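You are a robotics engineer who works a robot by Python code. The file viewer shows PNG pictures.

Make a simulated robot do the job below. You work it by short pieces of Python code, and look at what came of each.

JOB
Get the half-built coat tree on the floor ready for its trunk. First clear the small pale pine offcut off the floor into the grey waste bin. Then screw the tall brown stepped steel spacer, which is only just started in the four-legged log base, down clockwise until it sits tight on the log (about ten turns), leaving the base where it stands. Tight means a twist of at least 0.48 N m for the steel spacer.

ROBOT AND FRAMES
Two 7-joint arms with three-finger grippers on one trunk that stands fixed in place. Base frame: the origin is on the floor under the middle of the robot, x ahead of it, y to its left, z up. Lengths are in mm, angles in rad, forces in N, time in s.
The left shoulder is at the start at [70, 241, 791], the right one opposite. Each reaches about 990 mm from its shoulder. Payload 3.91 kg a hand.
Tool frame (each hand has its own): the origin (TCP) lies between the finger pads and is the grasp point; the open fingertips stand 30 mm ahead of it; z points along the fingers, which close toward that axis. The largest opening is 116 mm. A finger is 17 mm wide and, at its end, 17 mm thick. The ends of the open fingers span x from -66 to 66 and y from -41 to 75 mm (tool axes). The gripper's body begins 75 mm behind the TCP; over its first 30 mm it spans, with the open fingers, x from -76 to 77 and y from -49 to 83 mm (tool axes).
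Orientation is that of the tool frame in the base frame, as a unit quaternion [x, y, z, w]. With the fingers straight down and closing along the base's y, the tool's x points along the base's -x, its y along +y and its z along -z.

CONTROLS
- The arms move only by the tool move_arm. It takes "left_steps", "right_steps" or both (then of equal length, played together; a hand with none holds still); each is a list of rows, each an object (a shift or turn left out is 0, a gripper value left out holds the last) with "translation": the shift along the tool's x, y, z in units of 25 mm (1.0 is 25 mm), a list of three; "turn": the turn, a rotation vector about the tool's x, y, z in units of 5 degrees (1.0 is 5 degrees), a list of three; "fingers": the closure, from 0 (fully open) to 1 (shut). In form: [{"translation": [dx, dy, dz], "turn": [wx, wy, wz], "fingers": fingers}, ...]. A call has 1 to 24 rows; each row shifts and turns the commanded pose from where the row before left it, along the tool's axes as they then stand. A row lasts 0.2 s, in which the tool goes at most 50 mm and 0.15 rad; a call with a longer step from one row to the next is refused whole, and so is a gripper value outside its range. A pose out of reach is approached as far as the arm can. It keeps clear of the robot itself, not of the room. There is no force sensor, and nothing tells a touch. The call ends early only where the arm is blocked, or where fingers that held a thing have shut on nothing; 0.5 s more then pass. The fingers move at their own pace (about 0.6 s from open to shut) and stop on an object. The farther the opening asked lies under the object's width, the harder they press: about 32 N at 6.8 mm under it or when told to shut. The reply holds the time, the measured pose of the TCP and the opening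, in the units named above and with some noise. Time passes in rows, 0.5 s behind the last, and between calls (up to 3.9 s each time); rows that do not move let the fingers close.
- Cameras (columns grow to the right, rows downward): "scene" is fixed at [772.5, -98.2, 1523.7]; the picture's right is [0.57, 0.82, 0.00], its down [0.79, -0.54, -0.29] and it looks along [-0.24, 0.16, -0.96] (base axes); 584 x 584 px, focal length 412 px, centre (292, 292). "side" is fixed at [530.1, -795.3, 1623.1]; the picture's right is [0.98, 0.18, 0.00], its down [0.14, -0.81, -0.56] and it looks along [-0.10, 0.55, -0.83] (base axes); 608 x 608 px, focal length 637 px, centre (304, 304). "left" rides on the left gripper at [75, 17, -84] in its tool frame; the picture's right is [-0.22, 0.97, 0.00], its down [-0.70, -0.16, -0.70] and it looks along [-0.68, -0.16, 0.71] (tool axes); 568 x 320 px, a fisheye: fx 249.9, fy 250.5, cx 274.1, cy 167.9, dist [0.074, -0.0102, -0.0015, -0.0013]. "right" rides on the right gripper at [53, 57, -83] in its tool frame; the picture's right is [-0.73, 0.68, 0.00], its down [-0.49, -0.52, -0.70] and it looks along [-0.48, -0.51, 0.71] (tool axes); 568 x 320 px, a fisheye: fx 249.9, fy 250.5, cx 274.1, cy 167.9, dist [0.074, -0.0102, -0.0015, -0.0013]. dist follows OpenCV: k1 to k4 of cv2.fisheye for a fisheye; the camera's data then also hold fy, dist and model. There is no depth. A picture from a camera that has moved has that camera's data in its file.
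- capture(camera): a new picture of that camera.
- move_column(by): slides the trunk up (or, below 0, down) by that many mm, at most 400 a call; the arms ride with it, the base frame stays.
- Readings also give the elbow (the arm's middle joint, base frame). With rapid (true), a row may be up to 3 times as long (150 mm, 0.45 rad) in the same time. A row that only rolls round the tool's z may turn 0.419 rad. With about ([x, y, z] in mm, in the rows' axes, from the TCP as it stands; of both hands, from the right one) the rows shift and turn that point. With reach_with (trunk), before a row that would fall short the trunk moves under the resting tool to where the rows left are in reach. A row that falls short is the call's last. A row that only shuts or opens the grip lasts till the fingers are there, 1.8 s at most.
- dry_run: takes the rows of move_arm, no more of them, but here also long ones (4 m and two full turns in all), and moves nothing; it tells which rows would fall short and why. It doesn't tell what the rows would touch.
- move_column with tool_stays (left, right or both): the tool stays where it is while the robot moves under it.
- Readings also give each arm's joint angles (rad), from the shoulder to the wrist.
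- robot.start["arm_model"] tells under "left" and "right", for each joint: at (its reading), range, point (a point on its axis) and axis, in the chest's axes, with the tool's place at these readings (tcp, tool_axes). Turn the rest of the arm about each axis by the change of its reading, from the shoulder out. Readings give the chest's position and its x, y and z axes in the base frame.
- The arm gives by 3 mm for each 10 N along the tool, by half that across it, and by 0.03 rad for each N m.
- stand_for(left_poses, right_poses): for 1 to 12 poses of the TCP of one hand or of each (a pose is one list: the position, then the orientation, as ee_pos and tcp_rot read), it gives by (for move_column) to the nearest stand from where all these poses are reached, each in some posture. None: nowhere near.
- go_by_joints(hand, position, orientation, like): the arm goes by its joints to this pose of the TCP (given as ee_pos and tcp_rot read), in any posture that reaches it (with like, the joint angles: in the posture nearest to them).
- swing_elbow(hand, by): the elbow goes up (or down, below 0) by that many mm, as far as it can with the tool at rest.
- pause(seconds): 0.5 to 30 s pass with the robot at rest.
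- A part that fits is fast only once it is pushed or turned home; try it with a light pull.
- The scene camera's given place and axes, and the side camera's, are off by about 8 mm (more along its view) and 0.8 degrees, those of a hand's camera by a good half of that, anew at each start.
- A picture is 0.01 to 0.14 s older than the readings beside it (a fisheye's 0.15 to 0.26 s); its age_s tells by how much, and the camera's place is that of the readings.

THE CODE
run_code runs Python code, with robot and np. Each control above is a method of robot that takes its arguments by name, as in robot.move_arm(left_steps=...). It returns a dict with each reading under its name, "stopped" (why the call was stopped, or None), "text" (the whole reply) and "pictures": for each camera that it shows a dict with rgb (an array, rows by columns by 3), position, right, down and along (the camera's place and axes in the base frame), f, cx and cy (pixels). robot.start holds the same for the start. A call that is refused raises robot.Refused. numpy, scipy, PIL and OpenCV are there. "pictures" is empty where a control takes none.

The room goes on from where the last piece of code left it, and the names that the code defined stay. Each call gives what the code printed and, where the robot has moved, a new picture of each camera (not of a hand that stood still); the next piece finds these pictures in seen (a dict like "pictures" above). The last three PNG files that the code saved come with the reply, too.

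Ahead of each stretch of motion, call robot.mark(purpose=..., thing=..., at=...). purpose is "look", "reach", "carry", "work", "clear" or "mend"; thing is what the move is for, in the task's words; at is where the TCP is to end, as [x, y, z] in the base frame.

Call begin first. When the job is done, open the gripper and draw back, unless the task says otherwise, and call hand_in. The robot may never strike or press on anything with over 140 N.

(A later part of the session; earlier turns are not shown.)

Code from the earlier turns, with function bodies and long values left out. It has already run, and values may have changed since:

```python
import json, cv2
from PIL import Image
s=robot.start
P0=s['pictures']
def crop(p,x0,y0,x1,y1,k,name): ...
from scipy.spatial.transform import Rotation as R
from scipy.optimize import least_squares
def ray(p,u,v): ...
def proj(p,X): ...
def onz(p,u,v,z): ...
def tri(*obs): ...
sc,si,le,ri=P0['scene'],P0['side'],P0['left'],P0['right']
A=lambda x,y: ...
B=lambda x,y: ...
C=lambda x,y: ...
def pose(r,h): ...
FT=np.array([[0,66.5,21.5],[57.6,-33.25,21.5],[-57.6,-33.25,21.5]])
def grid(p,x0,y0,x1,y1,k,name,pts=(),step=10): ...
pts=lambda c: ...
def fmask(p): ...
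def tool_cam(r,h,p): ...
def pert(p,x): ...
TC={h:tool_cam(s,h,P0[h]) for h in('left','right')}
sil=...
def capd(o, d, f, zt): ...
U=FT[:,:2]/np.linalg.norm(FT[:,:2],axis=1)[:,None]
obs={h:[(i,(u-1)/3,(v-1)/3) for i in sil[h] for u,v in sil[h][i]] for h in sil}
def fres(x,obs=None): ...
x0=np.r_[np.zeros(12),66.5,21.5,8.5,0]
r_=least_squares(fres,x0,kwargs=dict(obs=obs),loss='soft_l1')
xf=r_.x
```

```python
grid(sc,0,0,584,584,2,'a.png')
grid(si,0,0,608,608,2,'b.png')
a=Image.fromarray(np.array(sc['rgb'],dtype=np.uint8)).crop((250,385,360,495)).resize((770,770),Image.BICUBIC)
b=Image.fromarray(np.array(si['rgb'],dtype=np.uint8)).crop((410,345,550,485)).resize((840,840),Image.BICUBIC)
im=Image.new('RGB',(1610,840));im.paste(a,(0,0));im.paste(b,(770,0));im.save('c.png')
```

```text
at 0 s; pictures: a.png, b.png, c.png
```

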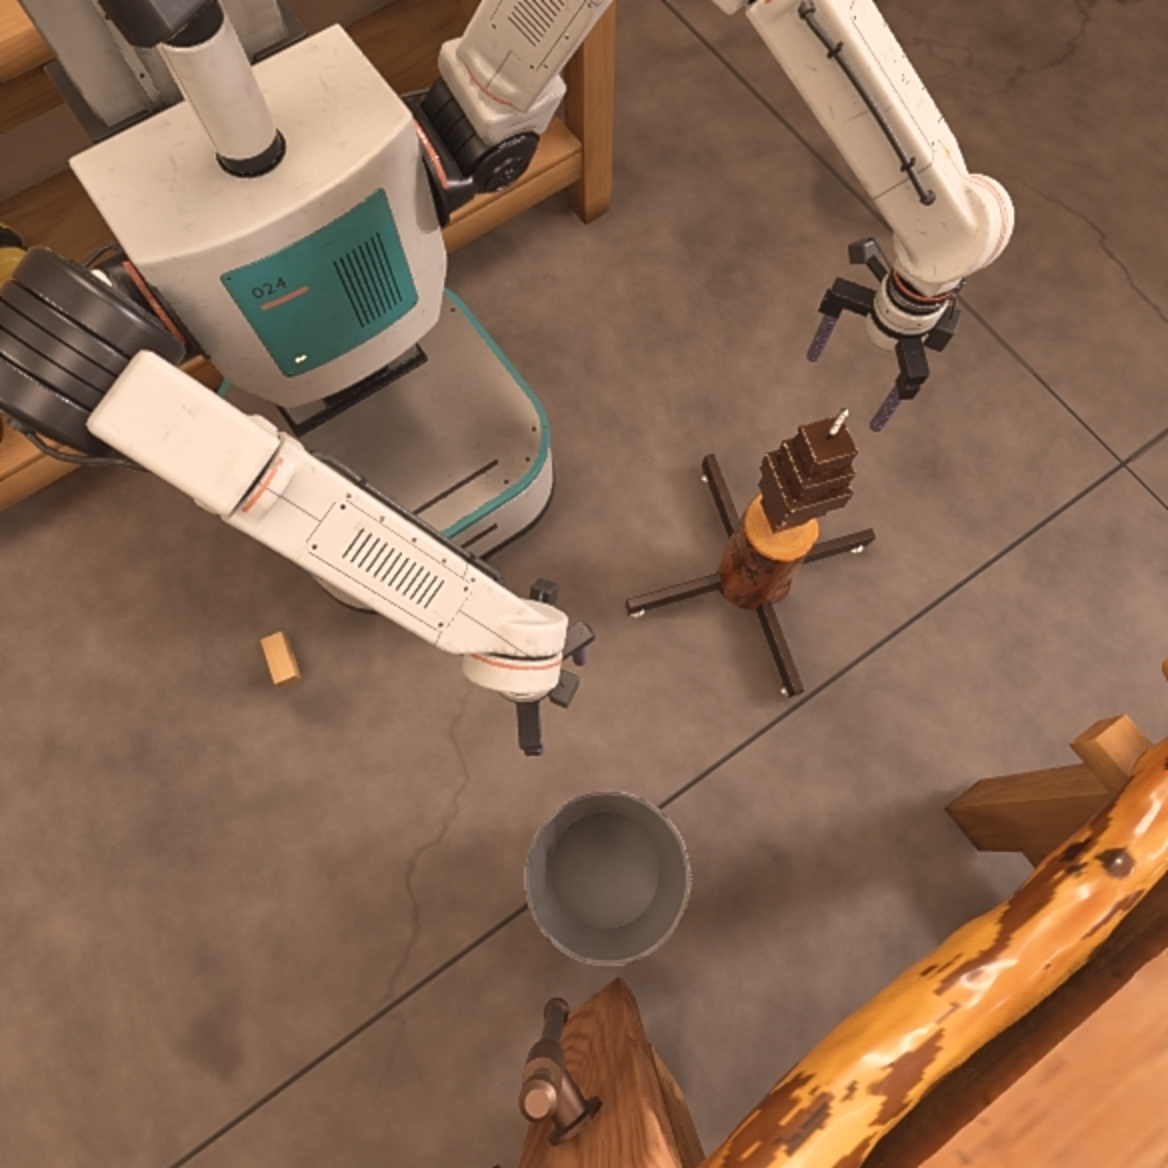

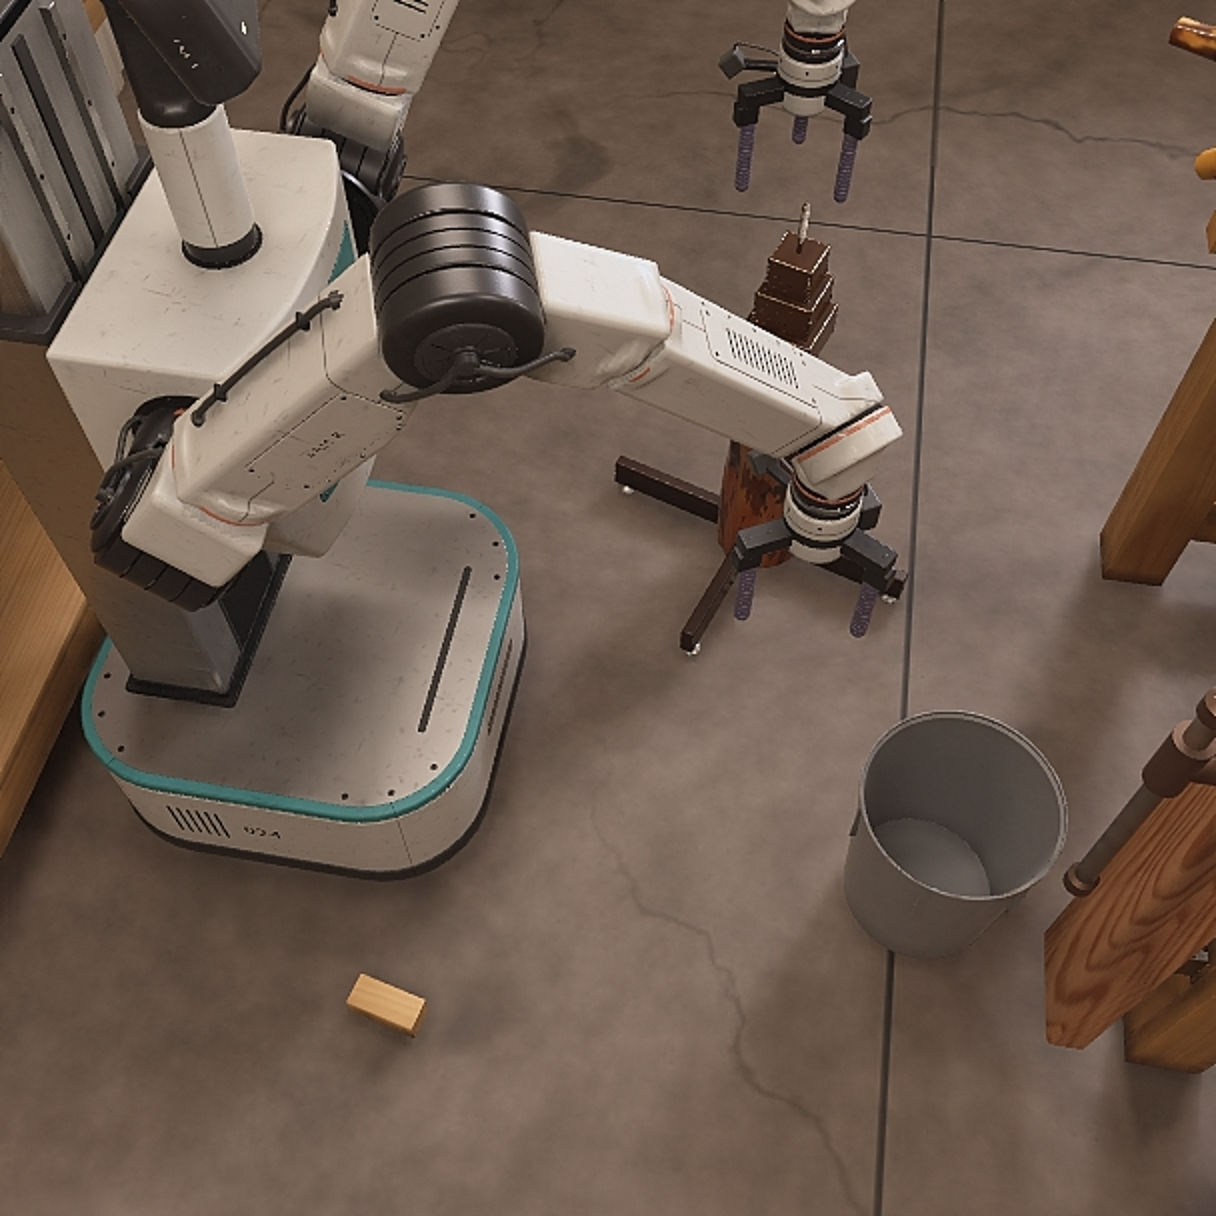

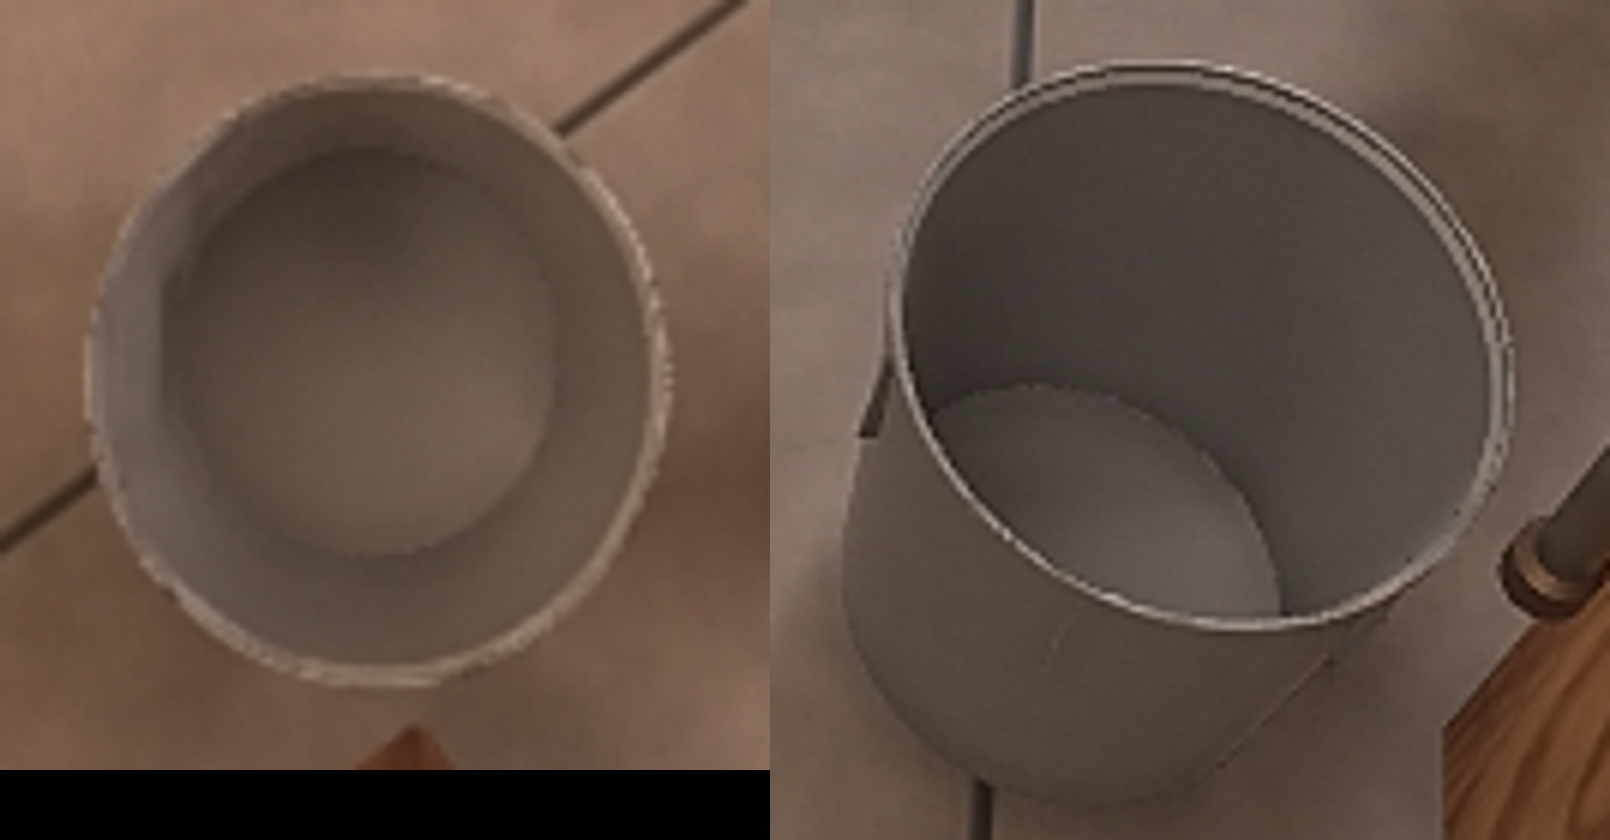

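```python
def world_cam(t,q,c):
    w=dict(c); w['position']=t+q.apply(c['position'])
    for k in('right','down','along'): w[k]=q.apply(c[k])
    return w
def K(n,x0,y0,k): return lambda x,y:(n,x0+x/k-.5,y0+y/k-.5)
a1=K('scene',300,190,6);b1=K('side',290,80,4);c1=K('left',140,0,5)
a2=K('scene',0,0,2);b2=K('side',0,0,2);l3=K('left',0,0,3);r3=K('right',0,0,3)
a3=K('scene',110,300,12);b3=K('side',160,470,12);r4=K('right',40,0,12)
a4=K('scene',230,110,4);b4=K('side',330,40,4);a5=K('scene',250,385,7);b5=K('side',410-770/6,345,6)
PT={ # name:(obs, z or None)
'tip':([a1(737,88),b1(453,86),c1(284,808)],None),
'root':([a1(690,172),b1(438,183),c1(385,497)],None),
't1':([a1(600,143),b1(378,198),c1(218,345)],None),'t2':([a1(648,250),b1(463,226),c1(248,630)],None),
't3':([a1(771,215),b1(499,173),c1(547,645)],None),'t4':([b1(415,146),c1(562,365)],None),
'm1':([a1(552,187),b1(354,264),c1(250,201)],None),'m2':([a1(613,323),b1(463,303)],None),'m3':([a1(765,281),b1(507,234),c1(612,545)],None),
'l1':([a1(499,222),c1(273,95)],None),'l2':([a1(577,396),b1(459,378)],None),'l3':([a1(756,340),b1(515,288),c1(652,480)],None),
'f1':([a1(312,295),b1(95,660)],None),'f2':([a1(112,700),b1(225,980)],None),'f3':([a1(556,935),b1(618,878)],None),
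'X':([a2(1124,464),b2(929,235),l3(1456,160)],0),
'leg1':([a2(946,807),b2(1102,578),l3(889,436),r3(1512,70)],None),
'o1':([a3(243,243),b3(157,374),r4(238,20)],None),'o2':([a3(330,506),b3(545,541),r4(481,270)],None),
'o3':([a3(450,452),b3(636,356),r4(562,140)],None),'o4':([a3(365,188),b3(247,198)],None),
's1':([a2(534,429),b2(473,516)],None),'s2':([a2(528,459),b2(496,544)],None),'s3':([a2(506,482),b2(497,577)],None),
'vise':([a2(537,1103),b2(1216,705)],None),
}
del PT['vise']
lp,lq=pose(s,'left');rp,rq=pose(s,'right')
KN=[(lp+lq.apply(FT[1]),a4(707,271)),(lp+lq.apply(FT[2]),a4(833,410)),(rp+rq.apply(FT[0]),a4(238,878)),
(lp+lq.apply(FT[0]),b4(278,114)),(lp+lq.apply(FT[1]),b4(163,209)),(lp+lq.apply(FT[2]),b4(361,231)),(rp+rq.apply(FT[1]),b4(164,1065)),(rp+rq.apply(FT[2]),b4(397,1099))]
L1=[a2(176,1164),a2(520,910),a2(665,804),a2(1124,464),b2(941,3),b2(904,712),b2(890,960),b2(878,1212),r3(1025,104),r3(1148,4),r3(848,262),r3(428,690),l3(485,319),l3(825,236),l3(1456,160)]
L2=[a2(666,2),a2(1124,464),b2(410,177),b2(1210,267),l3(1478,3),l3(1374,470)]
RIM=[a5(380,73),a5(669,380),a5(380,686),a5(85,375),a5(575,150),a5(170,590),b5(1160,62),b5(1514,385),b5(1250,631),b5(890,300),b5(1010,540),b5(1400,150),r3(1050,177),r3(1201,305),r3(1010,490),r3(844,355),l3(238,460),l3(300,414),l3(442,525),l3(385,579)]
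names=list(PT)
def cams(x):
    return {'left':world_cam(lp,lq,pert(TC['left'],x[:6])),'right':world_cam(rp,rq,pert(TC['right'],x[6:12])),'scene':pert(sc,x[16:22]),'side':pert(si,x[22:28])}
def bres(x):
    c=cams(x); out=list(fres(x[:16],obs))
    for o in(16,22): out+=list(x[o:o+3]/9)+list(x[o+3:o+6]/.014)
    for X,(n,u,v) in KN: out+=list((proj(c[n],X)-(u,v))/.5)
    for L,o in((L1,28),(L2,30)):
        nrm=np.array([np.cos(x[o]),np.sin(x[o]),0]);p0=nrm*x[o+1];e=np.array([-nrm[1],nrm[0],0])
        for n,u,v in L:
            oo,d=ray(c[n],u,v); m=np.cross(e,p0-oo);m/=np.linalg.norm(m); out.append(m@d*c[n]['f']/.6)
    for n,u,v in RIM:
        X=onz(c[n],u,v,x[34]); out.append((np.linalg.norm(X[:2]-x[32:34])-x[35])/2.5)
    for i,nm in enumerate(names):
        X=x[36+3*i:39+3*i]
        for n,u,v in PT[nm][0]: out+=list((proj(c[n],X)-(u,v))/.5)
        if PT[nm][1] is not None: out.append(X[2]-PT[nm][1])
    return np.array(out)
x0=np.r_[xf,np.zeros(12),0,800,1.57,1200,780,-100,300,125,np.concatenate([tri(*[(P0[n],u,v) for n,u,v in PT[nm][0]])[0] for nm in names])]
r_=least_squares(bres,x0,loss='soft_l1',x_scale='jac');xb=r_.x
print(np.sqrt(np.mean(r_.fun**2)),np.abs(r_.fun).max());print(xb[:6],xb[6:12],xb[12:16],xb[16:22],xb[22:28],xb[28:32],'bin',xb[32:36],sep='\n')
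W={nm:xb[36+3*i:39+3*i] for i,nm in enumerate(names)}
CC=cams(xb)
for nm in names: print(nm,W[nm],[np.round(proj(CC[n],W[nm])-(u,v),1) for n,u,v in PT[nm][0]])
```

```text
0.5648595020856844 2.2870058086230425
[-6.857  6.168 -2.694 -0.001 -0.005 -0.005]
[-3.466 -9.148  1.302 -0.006 -0.007 -0.008]
[66.578 21.5    8.429 -0.003]
[ 4.797  0.606  7.441 -0.003  0.011 -0.012]
[ 0.965 -5.532  6.167 -0.014 -0.002 -0.006]
[  -0.002  799.738    1.572 1201.71 ]
bin
[ 829.651 -108.265  268.094  120.303]
tip [551.942 428.722 656.957] [array([-0.1,  0.2]), array([ 0.4, -0.5]), array([-0.1, -0.1])]
root [550.315 429.333 583.367] [array([-0.9,  0. ]), array([-0.5, -0. ]), array([0.2, 0.2])]
t1 [517.634 411.587 580.955] [array([ 0.2, -0.4]), array([0.2, 0.4]), array([-0., -0.])]
t2 [569.428 394.306 583.011] [array([ 0.2, -0. ]), array([-0. ,  0.1]), array([-0.1, -0. ])]
t3 [586.837 446.716 581.85 ] [array([0.1, 0.2]), array([-0.1, -0.1]), array([-0., -0.])]
t4 [535.661 463.829 580.849] [array([ 0.4, -0.1]), array([-0.1, -0.1])]
m1 [506.932 406.681 531.579] [array([-0.2, -0.9]), array([-0.4,  0.3]), array([0.1, 0.3])]
m2 [576.655 384.763 532.248] [array([0. , 0.2]), array([-0.2, -0.1])]
m3 [599.225 453.683 529.561] [array([0.1, 0.1]), array([ 0. , -0.1]), array([-0.1, -0.1])]
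l1 [494.963 400.375 478.763] [array([0., 0.]), array([-0., -0.])]
l2 [582.995 374.801 478.779] [array([-0.1, -0.3]), array([0.2, 0.2])]
l3 [610.935 459.198 480.661] [array([ 0.5, -0. ]), array([-0. ,  0.1]), array([-0.1, -0.1])]
f1 [339.088 485.852  11.607] [array([-0., -0.]), array([0., 0.])]
f2 [483.518 215.502 -10.962] [array([-0. , -0.2]), array([0.1, 0.1])]
f3 [768.182 346.564   7.338] [array([0. , 0.1]), array([-0.1, -0. ])]
X [ 802.227 1202.103    0.03 ] [array([ 0. , -0.1]), array([-0. ,  0.2]), array([0.1, 0.1])]
leg1 [1093.429  446.057    3.41 ] [array([-0.9,  0.6]), array([ 0.1, -0.3]), array([0.3, 0. ]), array([ 0. , -0.1])]
o1 [ 130.059 -398.239   39.033] [array([ 0.1, -0.2]), array([0.2, 0.2]), array([-0.2, -0.1])]
o2 [ 218.016 -417.283   38.896] [array([-0.2, -0.1]), array([0.3, 0.1]), array([-0.1, -0.2])]
o3 [ 226.354 -377.698   39.874] [array([0.2, 0. ]), array([-0.,  0.]), array([-0.1,  0. ])]
o4 [ 137.763 -359.291   40.025] [array([0. , 0.1]), array([-0.1, -0. ])]
s1 [169.254 209.039 259.636] [array([0. , 0.2]), array([-0.1, -0.1])]
s2 [209.878 169.172 258.537] [array([0. , 0.2]), array([-0.1, -0.1])]
s3 [223.802 115.193 260.657] [array([-0., -0.]), array([0., 0.])]
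at 0 s; pictures: none, as the robot has not moved
```

```python
HC={'left':pert(TC['left'],xb[:6]),'right':pert(TC['right'],xb[6:12])}
SC,SI=CC['scene'],CC['side']
for pt in [(130,778),(250,803),(370,822),(440,800),(478,745),(520,580)]: print('base top',onz(SI,*b2(*pt)[1:],252))
for pt in [(170,845),(280,868),(400,880),(480,820),(527,650)]: print('base low',onz(SI,*b2(*pt)[1:],30))
T=lambda *o: tri(*[(CC[n],u,v) for n,u,v in o])
print('vise handle low end',T(a2(557,1008),b2(1080,880),r3(985,686),l3(244,671)))
print('vise jaw',T(a2(618,978),b2(1045,932)))
DOWN=R.from_quat([0,1,0,0])
def yaw(d): return R.from_euler('z',d,degrees=True)*DOWN
def rows_from(poses,p,q,fing=None):
    rows=[]
    for i,(P,Q) in enumerate(poses):
        r={'translation':(q.inv().apply(P-p)/25).tolist(),'turn':(np.degrees((q.inv()*Q).as_rotvec())/5).tolist()}
        if fing is not None and fing[i] is not None: r['fingers']=float(fing[i])
        rows.append(r);p,q=P,Q
    return rows
from math import comb
def bez(ctrl,q0,q1,n,ease=0.6,rs=(0,1)):
    ctrl=np.array(ctrl,float);m=len(ctrl)-1;t=np.linspace(0,1,400)
    Bz=sum(comb(m,i)*(t**i*(1-t)**(m-i))[:,None]*ctrl[i] for i in range(m+1))
    L=np.r_[0,np.cumsum(np.linalg.norm(np.diff(Bz,axis=0),axis=1))]+1e-9*t
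    w=np.ones(n)
    if n>=6: w[[0,-1]]=.35;w[[1,-2]]=.75
    elif n>=3: w[[0,-1]]=.6
    u=np.cumsum(w)/w.sum();rv=(q0.inv()*q1).as_rotvec()
    return [(np.array([np.interp(a*L[-1],L,Bz[:,k]) for k in range(3)]),q0*R.from_rotvec(rv*np.clip((a-rs[0])/(rs[1]-rs[0]),0,1))) for a in u]
oc=np.mean([W[k] for k in('o1','o2','o3','o4')],0);d=W['o2']-W['o1']+W['o3']-W['o4'];oa=np.degrees(np.arctan2(d[1],d[0]));print(oc,oa)
qg=yaw(oa);pg=oc-qg.apply([0,9.5,0]);pg[2]=36
pre=pg+[0,0,95]
path1=bez([rp,[480,-330,520],[pre[0]+20,pre[1]-30,380],pre],rp,qg,19)
print(robot.dry_run(right_steps=rows_from(path1+[(pg,qg)],rp,rq))['text'])
for tilt in(15,20,25,30):
  for x in (800,820):
    qb=R.from_euler('z',10,degrees=True)*R.from_euler('y',-tilt,degrees=True)*DOWN
    print(tilt,x,robot.dry_run(right_steps=rows_from([path1[9],path1[-1],(pg,qg),(pg+[100,-20,300],qg),(np.array([x-30,-112,350.]),qb),(np.array([x,-110,255.]),qb)],rp,rq))['text'])
```

```text
base top [-145.613 -238.324  252.   ]
base top [   5.789 -245.188  252.   ]
base top [ 151.601 -244.597  252.   ]
base top [ 225.332 -203.498  252.   ]
base top [ 253.101 -125.045  252.   ]
base top [252.707 121.515 252.   ]
base low [-164.79  -232.638   30.   ]
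base low [  -9.332 -238.945   30.   ]
base low [ 151.885 -228.171   30.   ]
base low [ 236.67 -126.8    30.  ]
base low [244.078 149.064  30.   ]
vise handle low end (array([ 913.494, -247.354,  414.246]), [1.3, 2.9, 5.5, 3.8])
vise jaw (array([ 969.013, -185.345,  103.397]), [0.9, 0.9])
[ 178.048 -388.128   39.457] -11.976757889687002
Traceback (most recent call last):
  File "code8", line 31, in <module>
    path1=bez([rp,[480,-330,520],[pre[0]+20,pre[1]-30,380],pre],rp,qg,19)
  File "code8", line 26, in bez
    u=np.cumsum(w)/w.sum();rv=(q0.inv()*q1).as_rotvec()
                               ^^^^^^
AttributeError: 'numpy.ndarray' object has no attribute 'inv'
at 0 s; pictures: none, as the robot has not moved
```

```python
path1=bez([rp,[480,-330,520],[pre[0]+20,pre[1]-30,380],pre],rq,qg,19)
print(robot.dry_run(right_steps=rows_from(path1+[(pg,qg)],rp,rq))['text'])
for tilt in(15,20,25,30):
  for x in (800,820):
    qb=R.from_euler('z',10,degrees=True)*R.from_euler('y',-tilt,degrees=True)*DOWN
    print(tilt,x,robot.dry_run(right_steps=rows_from([path1[9],path1[-1],(pg,qg),(pg+[100,-20,300],qg),(np.array([x-30,-112,350.]),qb),(np.array([x,-110,255.]),qb)],rp,rq))['text'])
print(max(np.linalg.norm(r['translation']) for r in rows_from(path1,rp,rq)))
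for p,q in path1: print(p)
```

```text
every row is in reach
15 800 every row is in reach
15 820 right hand would fall short: row 6 (row 6: the arm is stretched; short by 11.0 mm and 0.0 rad; the last pose is in reach with the trunk moved by -50.0 mm; with reach_with the robot looks for a place from which the rows are in reach)
20 800 every row is in reach
20 820 every row is in reach
25 800 every row is in reach
25 820 every row is in reach
30 800 every row is in reach
30 820 every row is in reach
1.816851962082534
[594.043 -72.937 586.745]
[ 579.071 -102.309  578.154]
[ 556.841 -139.84   565.497]
[ 532.263 -175.337  551.394]
[ 505.637 -208.648  535.758]
[ 477.29  -239.656  518.493]
[ 447.571 -268.267  499.486]
[ 416.849 -294.404  478.604]
[ 385.519 -317.994  455.691]
[ 354.019 -338.954  430.564]
[ 322.847 -357.185  403.02 ]
[ 292.588 -372.565  372.847]
[ 263.946 -384.939  339.853]
[ 237.762 -394.144  303.918]
[ 215.002 -400.034  265.08 ]
[ 196.673 -402.541  223.627]
[ 183.651 -401.751  180.153]
[ 177.706 -399.159  146.72 ]
[ 176.077 -397.421  131.   ]
at 0 s; pictures: scene, side
```

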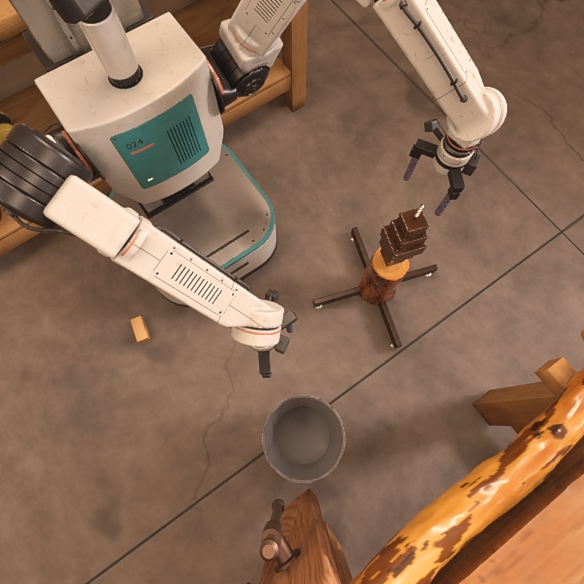

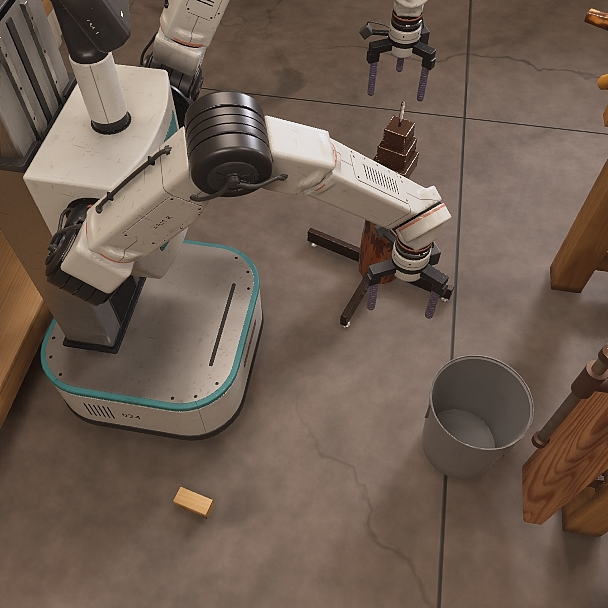

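```python
robot.mark(purpose='reach',thing='pine offcut',at=pg.tolist())
r=robot.move_arm(right_steps=rows_from(path1,rp,rq));print(r['text'])
```

```text
time: 4.5
left_ee_pos: [531.1, 475.1, 680.2]
left_tcp_rot: [0.001, 1.0, -0.001, 0.0]
left_opening: 115.9
left_joint angles: [2.782, 0.243, -0.396, 1.784, 0.208, -1.093, -0.11]
left_elbow: [222.2, 345.3, 1112.3]
right_ee_pos: [177.5, -397.5, 131.0]
right_tcp_rot: [0.106, 0.994, 0.001, -0.002]
right_opening: 116.0
right_joint angles: [1.339, 0.4, -0.162, 1.967, -0.616, 0.768, -0.007]
right_elbow: [390.9, -388.3, 686.1]
right joints allow a turn about the tool's z of: [4.712, -2.269]
trunk travel left (down, up): [-328.0, 512.0]
chest position: [2.7, -0.1, 791.3]
chest axes: [[1.0, -0.0001, -0.0031], [0.0001, 1.0, -0.0001], [0.0031, 0.0001, 1.0]]
at 4 s; pictures: scene, right, side
```

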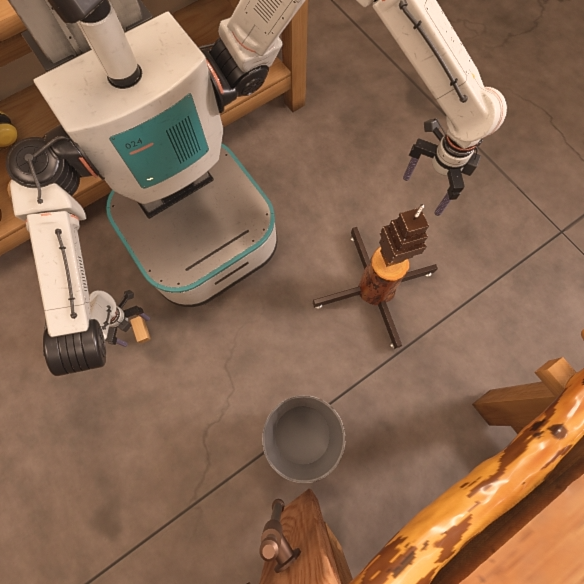

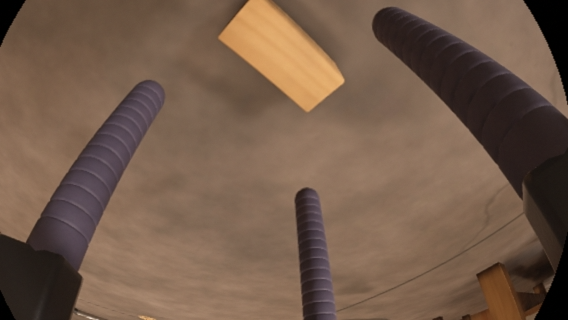

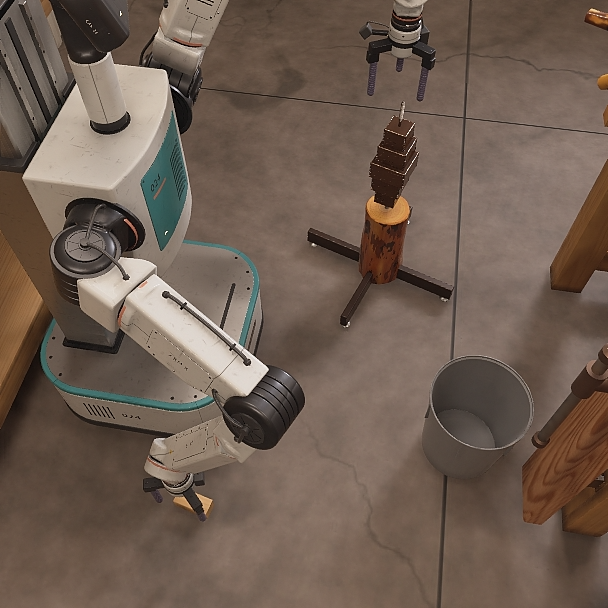

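```python
def hcam(r,h,pic=None):
    t,q=pose(r,h);c=world_cam(t,q,HC[h]);c['rgb']=(pic or seen[h])['rgb'];return c
c=hcam(r,'right')
for k,uv in(('o1',(218.5,37)),('o2',(307,111.5)),('o3',(344,81))): print(k,W[k],onz(c,*uv,39.5),proj(c,W[k]))
grid(c,190,0,380,130,5,'a.png',[proj(c,W[k]) for k in('o1','o2','o3','o4')])
S1=dict(seen)
grid(seen['side'],295,90,465,340,5,'b.png')
```

```text
o1 [ 130.059 -398.239   39.033] [ 130.588 -398.361   39.5  ] [218.001  36.321]
o2 [ 218.016 -417.283   38.896] [ 217.409 -417.236   39.5  ] [307.483 111.487]
o3 [ 226.354 -377.698   39.874] [ 225.522 -379.78    39.5  ] [346.647  79.698]
at 4 s; pictures: a.png, b.png
```

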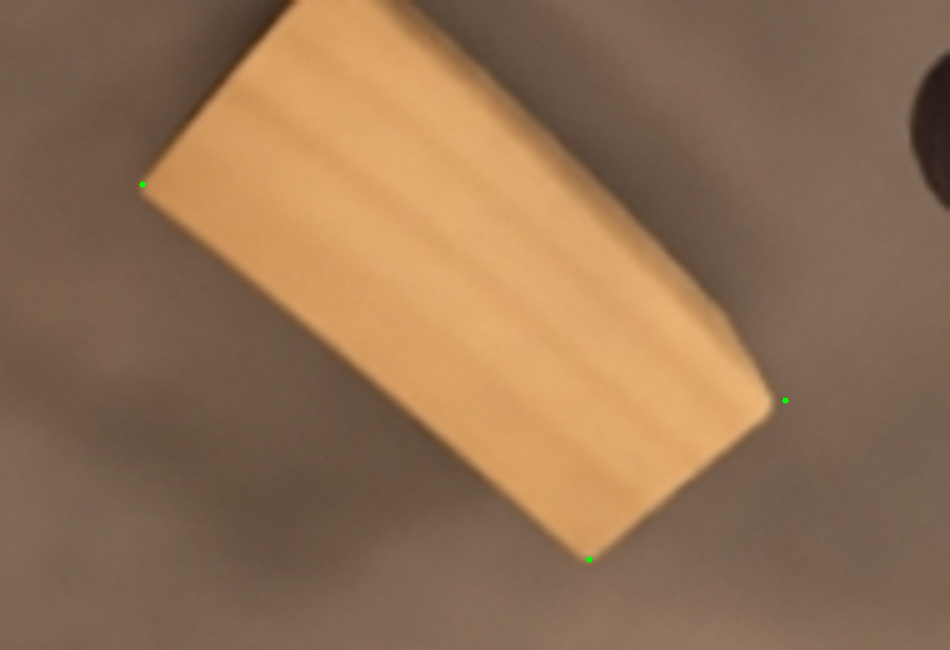

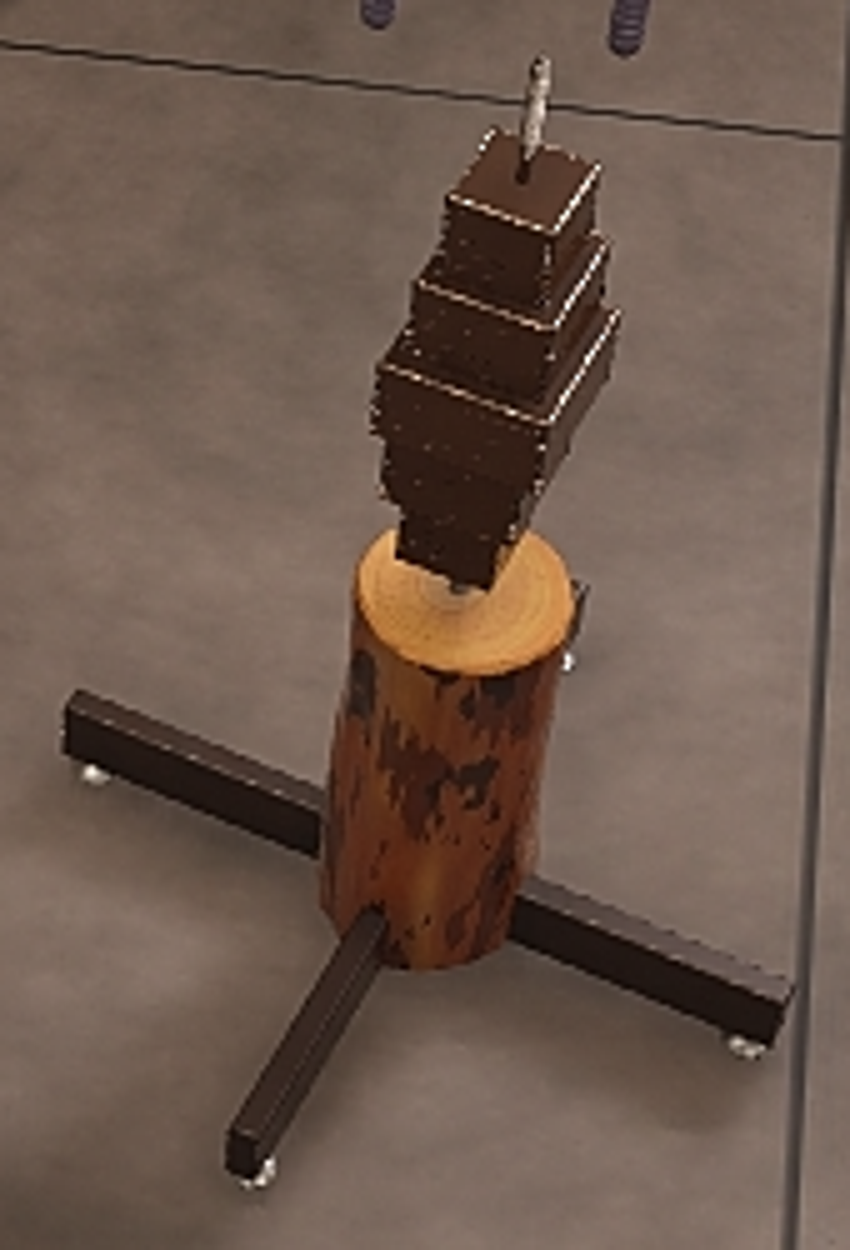

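```python
p,q=pose(r,'right')
pg2=pg+[0,-0.5,0]
path=bez([p,pg2],q,qg,4)
rows=rows_from(path,p,q,[None,.08,.12,None])+[{'fingers':0.12},{'fingers':0.7}]
r=robot.move_arm(right_steps=rows);print(r['text'])
```

```text
time: 6.3
left_ee_pos: [531.0, 475.1, 680.2]
left_tcp_rot: [0.001, 1.0, -0.001, 0.0]
left_opening: 115.9
left_joint angles: [2.78, 0.243, -0.396, 1.784, 0.208, -1.093, -0.11]
left_elbow: [222.2, 345.3, 1112.3]
right_ee_pos: [173.0, -396.8, 34.5]
right_tcp_rot: [0.102, 0.995, -0.001, 0.001]
right_opening: 56.9
right_joint angles: [1.087, 0.377, -0.049, 1.653, -0.572, 0.675, 0.054]
right_elbow: [360.6, -379.5, 603.3]
right joints allow a turn about the tool's z of: [5.411, -2.094]
trunk travel left (down, up): [-328.0, 512.0]
chest position: [2.5, 0.1, 791.3]
chest axes: [[1.0, 0.0, -0.003], [0.0, 1.0, -0.0002], [0.003, 0.0002, 1.0]]
at 6 s; pictures: scene, right, side
```

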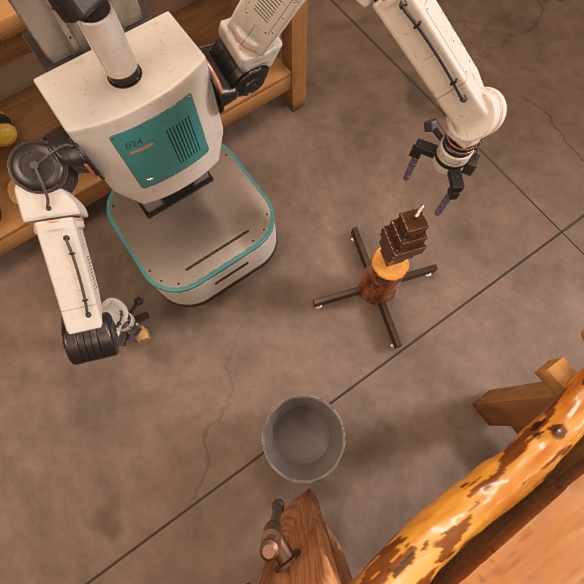

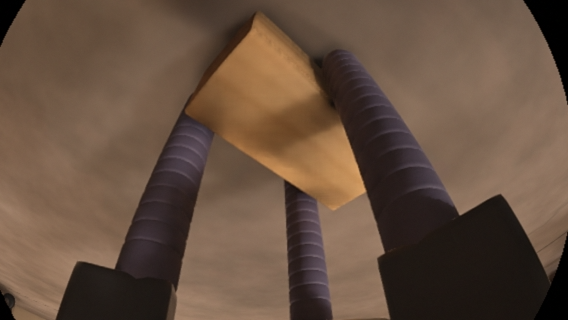

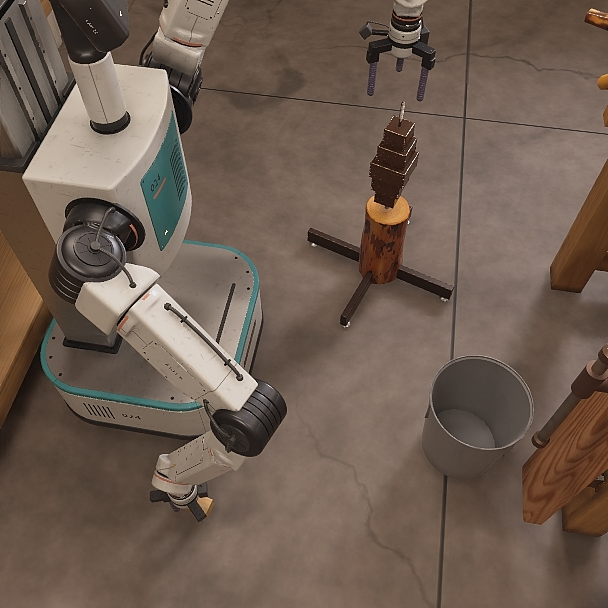

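```python
p,q=pose(r,'right')
qb=R.from_euler('z',10,degrees=True)*R.from_euler('y',-22,degrees=True)*DOWN
pb=np.array([820,-112,245.])
path2=bez([p,p+[0,-10,330],[740,-170,520],pb],q,qb,23,rs=(.15,.9))
hp=np.array([[x,y,z] for x in(-46,46) for y in(-28,47) for z in(-5,35)]+[[x,y,-75] for x in(-77,77) for y in(-49,83)]+[[75,80,-65]])
for P,Q in path2:
    X=P+Q.apply(hp); rr=np.linalg.norm(X[:,:2]-xb[32:34],axis=1)
    print(P,round(np.hypot(rr-118,np.maximum(X[:,2]-268,0)).min()))
rows=rows_from(path2,p,q);print(max(np.linalg.norm(x['translation']) for x in rows))
print(robot.dry_run(right_steps=rows)['text'])
```

```text
[ 173.425 -397.09    50.059] 489
[ 177.213 -396.479   83.178] 485
[ 188.283 -393.051  126.071] 473
[ 205.67  -386.836  166.492] 455
[ 228.408 -378.215  203.697] 433
[ 255.449 -367.616  237.354] 409
[ 285.867 -355.426  267.406] 385
[ 318.911 -341.961  293.941] 360
[ 354.009 -327.461  317.082] 336
[ 390.722 -312.111  336.941] 302
[ 428.711 -296.05   353.577] 265
[ 467.703 -279.383  366.986] 228
[ 507.46  -262.197  377.082] 192
[ 547.752 -244.571  383.688] 159
[ 588.325 -226.583  386.501] 129
[ 628.848 -208.335  385.072] 105
[ 668.848 -189.981  378.773] 92
[ 707.577 -171.774  366.77 ] 67
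[ 743.839 -154.156  348.105] 32
[ 775.842 -137.846  322.004] 19
[ 801.381 -123.807  288.535] 35
[ 815.21  -115.305  259.437] 28
[ 820. -112.  245.] 15
1.7789621859946538
every row is in reach
at 6 s; pictures: scene, side
```

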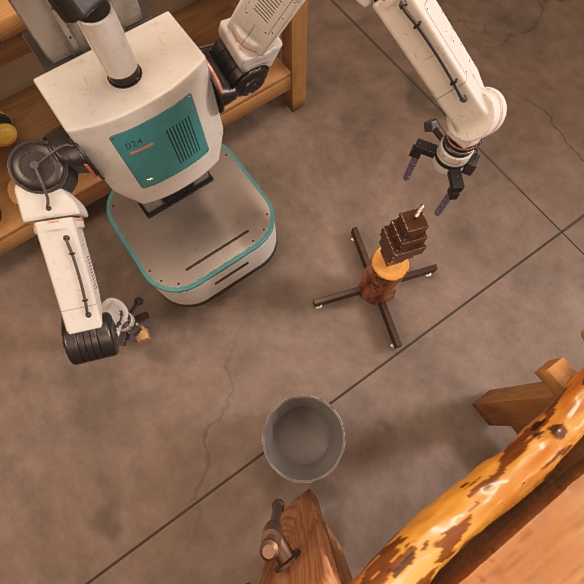

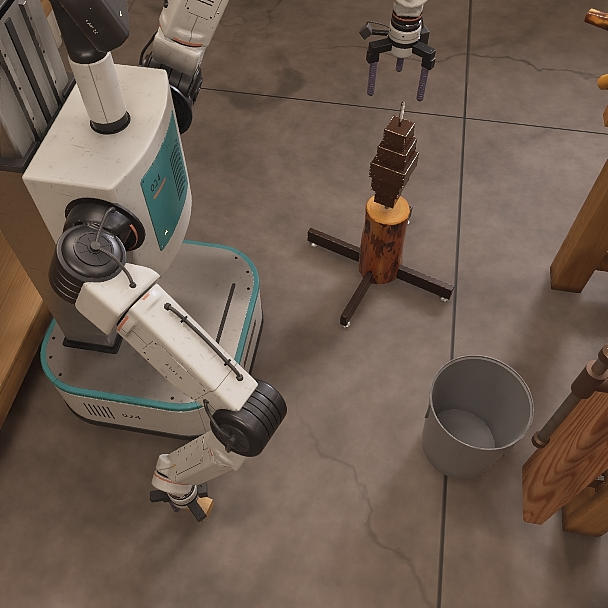

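```python
pb=np.array([821,-112,248.])
path2=bez([p,p+[0,-15,330],[790,-150,570],pb],q,qb,24,rs=(.15,.9))
print([round(np.hypot(np.linalg.norm((P+Q.apply(hp))[:,:2]-xb[32:34],axis=1)-118,np.maximum((P+Q.apply(hp))[:,2]-268,0)).min()) for P,Q in path2])
rows=rows_from(path2,p,q)
t=robot.dry_run(right_steps=rows)['text'];print(t)
if 'every row' in t:
    robot.mark(purpose='carry',thing='pine offcut',at=pb.tolist())
    r=robot.move_arm(right_steps=rows);print(r['text'])
```

```text
[489, 485, 473, 455, 433, 410, 386, 363, 341, 311, 275, 241, 209, 179, 153, 133, 121, 103, 72, 47, 39, 45, 30, 17]
every row is in reach
time: 12.3
left_ee_pos: [530.9, 474.8, 680.8]
left_tcp_rot: [0.001, 1.0, -0.001, 0.0]
left_opening: 115.9
left_joint angles: [2.787, 0.241, -0.398, 1.787, 0.209, -1.094, -0.11]
left_elbow: [222.2, 339.4, 1113.1]
right_ee_pos: [823.5, -113.8, 252.5]
right_tcp_rot: [-0.083, 0.977, 0.016, 0.194]
right_opening: 56.9
right_joint angles: [1.379, -0.103, 0.19, 0.518, -0.187, -0.56, 0.26]
right_elbow: [424.3, -196.6, 687.7]
right joints allow a turn about the tool's z of: [2.967, -3.491]
trunk travel left (down, up): [-328.0, 512.0]
chest position: [4.0, 1.2, 789.4]
chest axes: [[1.0, 0.0, -0.0045], [0.0, 1.0, -0.0012], [0.0045, 0.0012, 1.0]]
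at 12 s; pictures: scene, right, side
```

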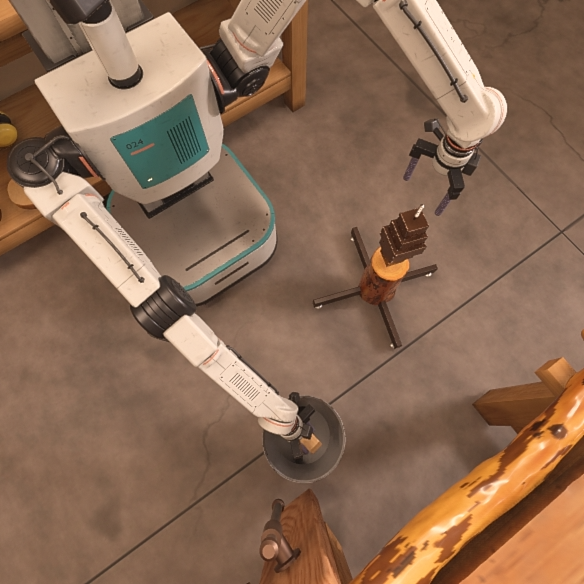

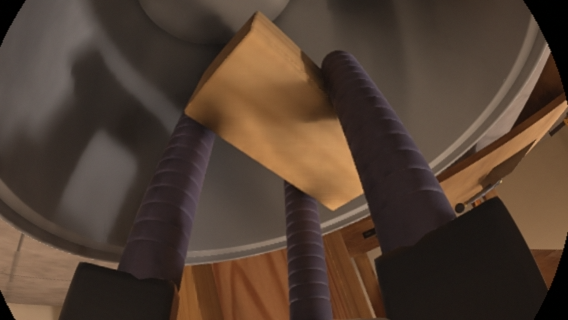

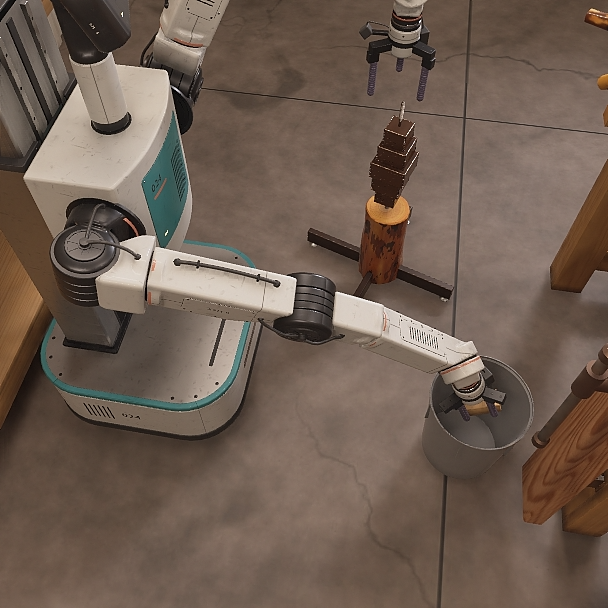

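```python
ax=np.mean([W[k] for k in('t1','t2','t3','t4')],0);print(ax)
b6=K('side',295,90,5)
def zon(c,u,v,xy):
    o,d=ray(c,u,v);t=((np.array(xy)-o[:2])@d[:2])/(d[:2]@d[:2]);return o+d*t
print('log centre',zon(SI,*b6(465,600)[1:],ax[:2]))
print('bottom',zon(SI,*b6(395,558)[1:],W['t1'][:2]),zon(SI,*b6(491,591)[1:],W['t2'][:2]))
print('top',zon(SI,*b6(448,197)[1:],W['t1'][:2]),zon(SI,*b6(554,232)[1:],W['t2'][:2]))
print([onz(SI,*b6(*x)[1:],280)-ax for x in[(357,590),(575,607),(480,674)]])
p,q=pose(r,'right')
def look_pose(P,tilt):
    u=ax[:2]-P[:2];az=np.degrees(np.arctan2(u[1],u[0]));u=np.r_[u/np.linalg.norm(u),0]
    return R.from_rotvec(np.cross(u,[0,0,1])*np.radians(tilt))*yaw(az+47-15)
pk=np.array([650,170,270.]);qk=look_pose(pk,24)
c=world_cam(pk,qk,HC['right']);print(c['position'],[proj(c,[*ax[:2],z]) for z in(0,280,330)])
print((q.inv()*qk).as_rotvec())
path3=bez([p,p+[-50,0,170],[690,60,440],pk],q,qk,21,rs=(0.08,1))
rows=rows_from(path3,p,q);print(max(np.linalg.norm(x['turn'])*5/57.3 for x in rows))
print(robot.dry_run(right_steps=rows)['text'])
hp2=np.array([[*(u*58),z] for u in U for z in(30,0,-40)]+[[x,y,-75] for x in(-77,77) for y in(-49,83)])
print([round(np.hypot(np.linalg.norm((P+Q.apply(hp2))[:,:2]-xb[32:34],axis=1)-118,np.maximum((P+Q.apply(hp2))[:,2]-268,0)).min()) for P,Q in path3])
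```

```text
[552.39  429.109 581.666]
log centre [556.422 429.026 283.347]
bottom [514.76  411.548 328.757] [568.789 394.326 331.026]
top [517.311 411.583 582.424] [569.585 394.301 583.691]
[array([ -56.691,    0.136, -301.666]), array([  65.528,    8.229, -301.666]), array([  17.641,  -49.928, -301.666])]
[670.933  76.465 317.844] [array([293.173,  83.057]), array([320.329, 234.036]), array([325.527, 268.294])]
[-0.729 -0.232 -2.151]
0.12921210378471357
every row is in reach
[33, 45, 47, 48, 50, 59, 73, 79, 80, 77, 75, 74, 77, 85, 97, 113, 123, 119, 110, 104, 103]
at 12 s; pictures: scene, side
```

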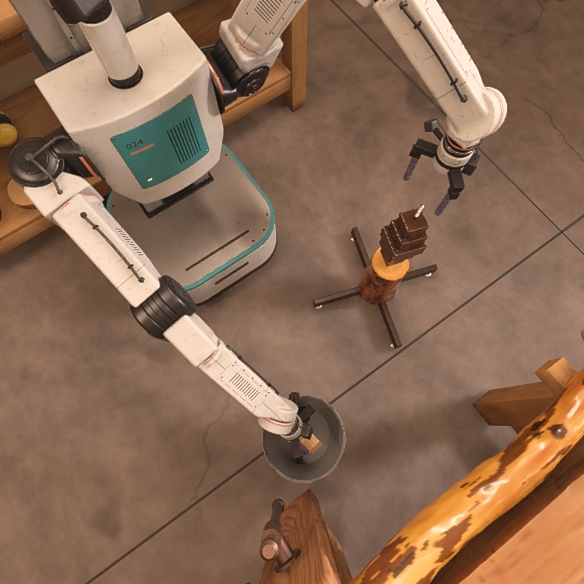

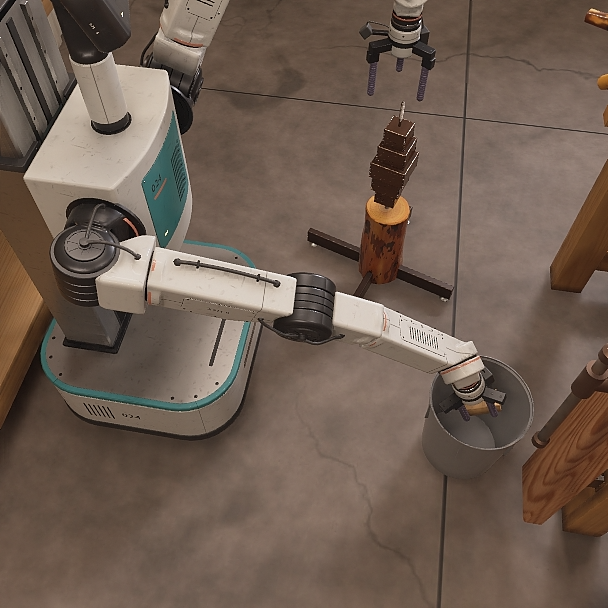

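```python
def look_pose(P,tilt):
    u=ax[:2]-P[:2];az=np.degrees(np.arctan2(u[1],u[0]));u=np.r_[u/np.linalg.norm(u),0]
    return R.from_rotvec(np.cross(u,[0,0,1])*np.radians(tilt))*yaw(az+47+5)
pk=np.array([630,165,250.]);qk=look_pose(pk,24)
c=world_cam(pk,qk,HC['right']);print(c['position'],[proj(c,[*ax[:2],z]) for z in(0,280,330)])
path3=bez([p,p+[-50,0,170],[680,50,440],pk],q,qk,21,rs=(0.06,1))
rows=[{'fingers':0.2}]+rows_from(path3,p,q);print(max(np.linalg.norm(x.get('turn',0))*5/57.3 for x in rows))
cl=[round(np.hypot(np.linalg.norm((P+Q.apply(hp2))[:,:2]-xb[32:34],axis=1)-118,np.maximum((P+Q.apply(hp2))[:,2]-268,0)).min()) for P,Q in path3];print(cl)
t=robot.dry_run(right_steps=rows)['text'];print(t)
if 'every row' in t and min(cl)>25:
    robot.mark(purpose='clear',thing='pine offcut',at=pk.tolist())
    r=robot.move_arm(right_steps=rows);print(r['text'])
```

```text
[666.892  76.421 297.632] [array([266.75 ,  92.586]), array([258.951, 251.139]), array([257.561, 285.998])]
0.14069825433696667
[33, 45, 48, 47, 49, 58, 73, 81, 80, 76, 73, 73, 77, 88, 103, 119, 110, 100, 94, 94, 95]
every row is in reach
time: 17.4
left_ee_pos: [530.9, 474.8, 680.9]
left_tcp_rot: [0.001, 1.0, -0.001, 0.0]
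left_opening: 115.9
left_joint angles: [2.787, 0.239, -0.398, 1.787, 0.209, -1.096, -0.108]
left_elbow: [222.1, 339.2, 1114.4]
right_ee_pos: [628.1, 163.3, 251.0]
right_tcp_rot: [0.961, -0.181, -0.101, -0.185]
right_opening: 92.3
right_joint angles: [1.218, -0.147, 1.103, 0.642, -0.705, -1.026, -1.932]
right_elbow: [405.2, -156.6, 650.1]
right joints allow a turn about the tool's z of: [5.236, -1.047]
trunk travel left (down, up): [-328.0, 512.0]
chest position: [3.7, 1.7, 788.9]
chest axes: [[1.0, -0.0001, -0.0042], [0.0001, 1.0, -0.0018], [0.0042, 0.0018, 1.0]]
at 17 s; pictures: scene, right, side
```

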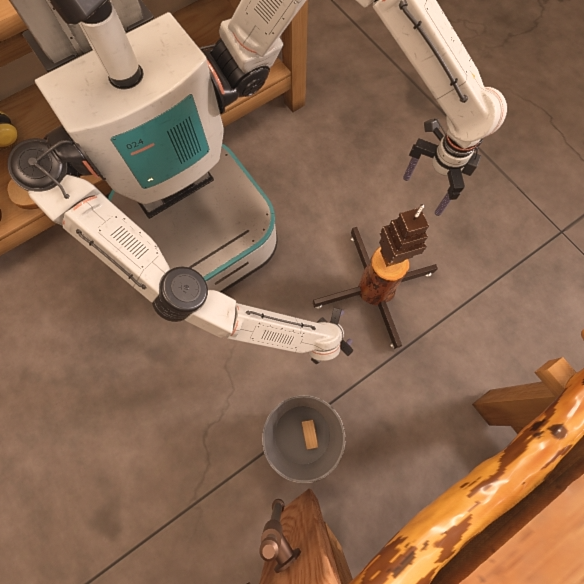

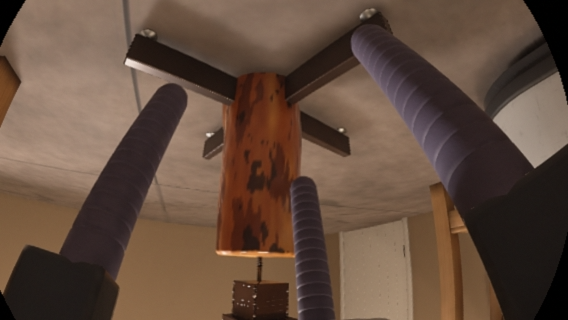

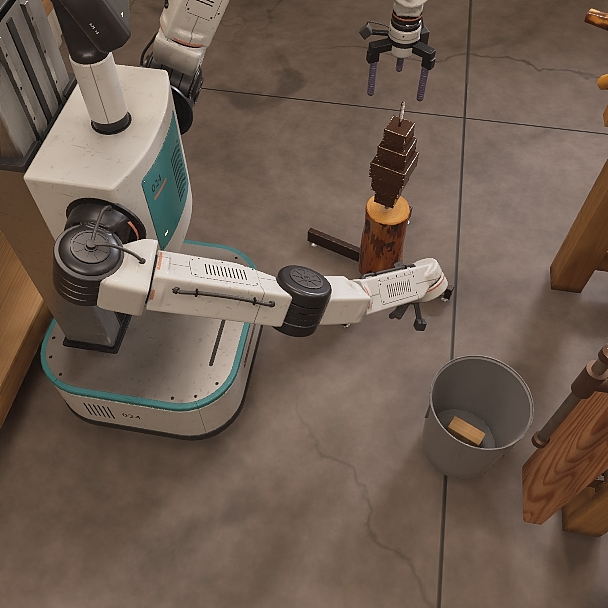

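```python
S2=dict(seen);r2=r
c=hcam(r,'right')
def gapview(pic,name):
    Image.fromarray(np.array(pic['rgb'],dtype=np.uint8)).crop((205,235,315,320)).resize((1100,850),Image.BICUBIC).save(name)
gapview(seen['right'],'a.png')
for v in (255,257,281,283): print(v,zon(c,259.5,v,ax[:2]))
p,q=pose(r,'left')
d=W['t2']-W['t1']+W['t3']-W['t4'];d2=W['t4']-W['t1']+W['t3']-W['t2'];print(np.degrees(np.arctan2(d[1],d[0])),np.degrees(np.arctan2(d2[1],d2[0])),np.linalg.norm(d)/2,np.linalg.norm(d2)/2)
for sgn in(1,-1):
  for a in(150,160,170,180,190,200):
    P=np.array([*ax[:2],590])
    print(sgn*a,robot.dry_run(left_steps=rows_from([(P+[0,0,50],yaw(sgn*a/2)),(P,yaw(sgn*a))],p,q))['text'])
```

```text
255 [547.659 427.52  288.046]
257 [547.573 427.49  290.938]
281 [546.603 427.146 325.415]
283 [546.527 427.119 328.278]
-18.470360489925092 71.2937837465912 54.30241836557333 55.24799436688855
150 every row is in reach
160 every row is in reach
170 every row is in reach
180 every row is in reach
190 every row is in reach
200 every row is in reach
-150 every row is in reach
-160 every row is in reach
-170 every row is in reach
-180 every row is in reach
-190 every row is in reach
-200 every row is in reach
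at 17 s; pictures: scene, side, a.png
```

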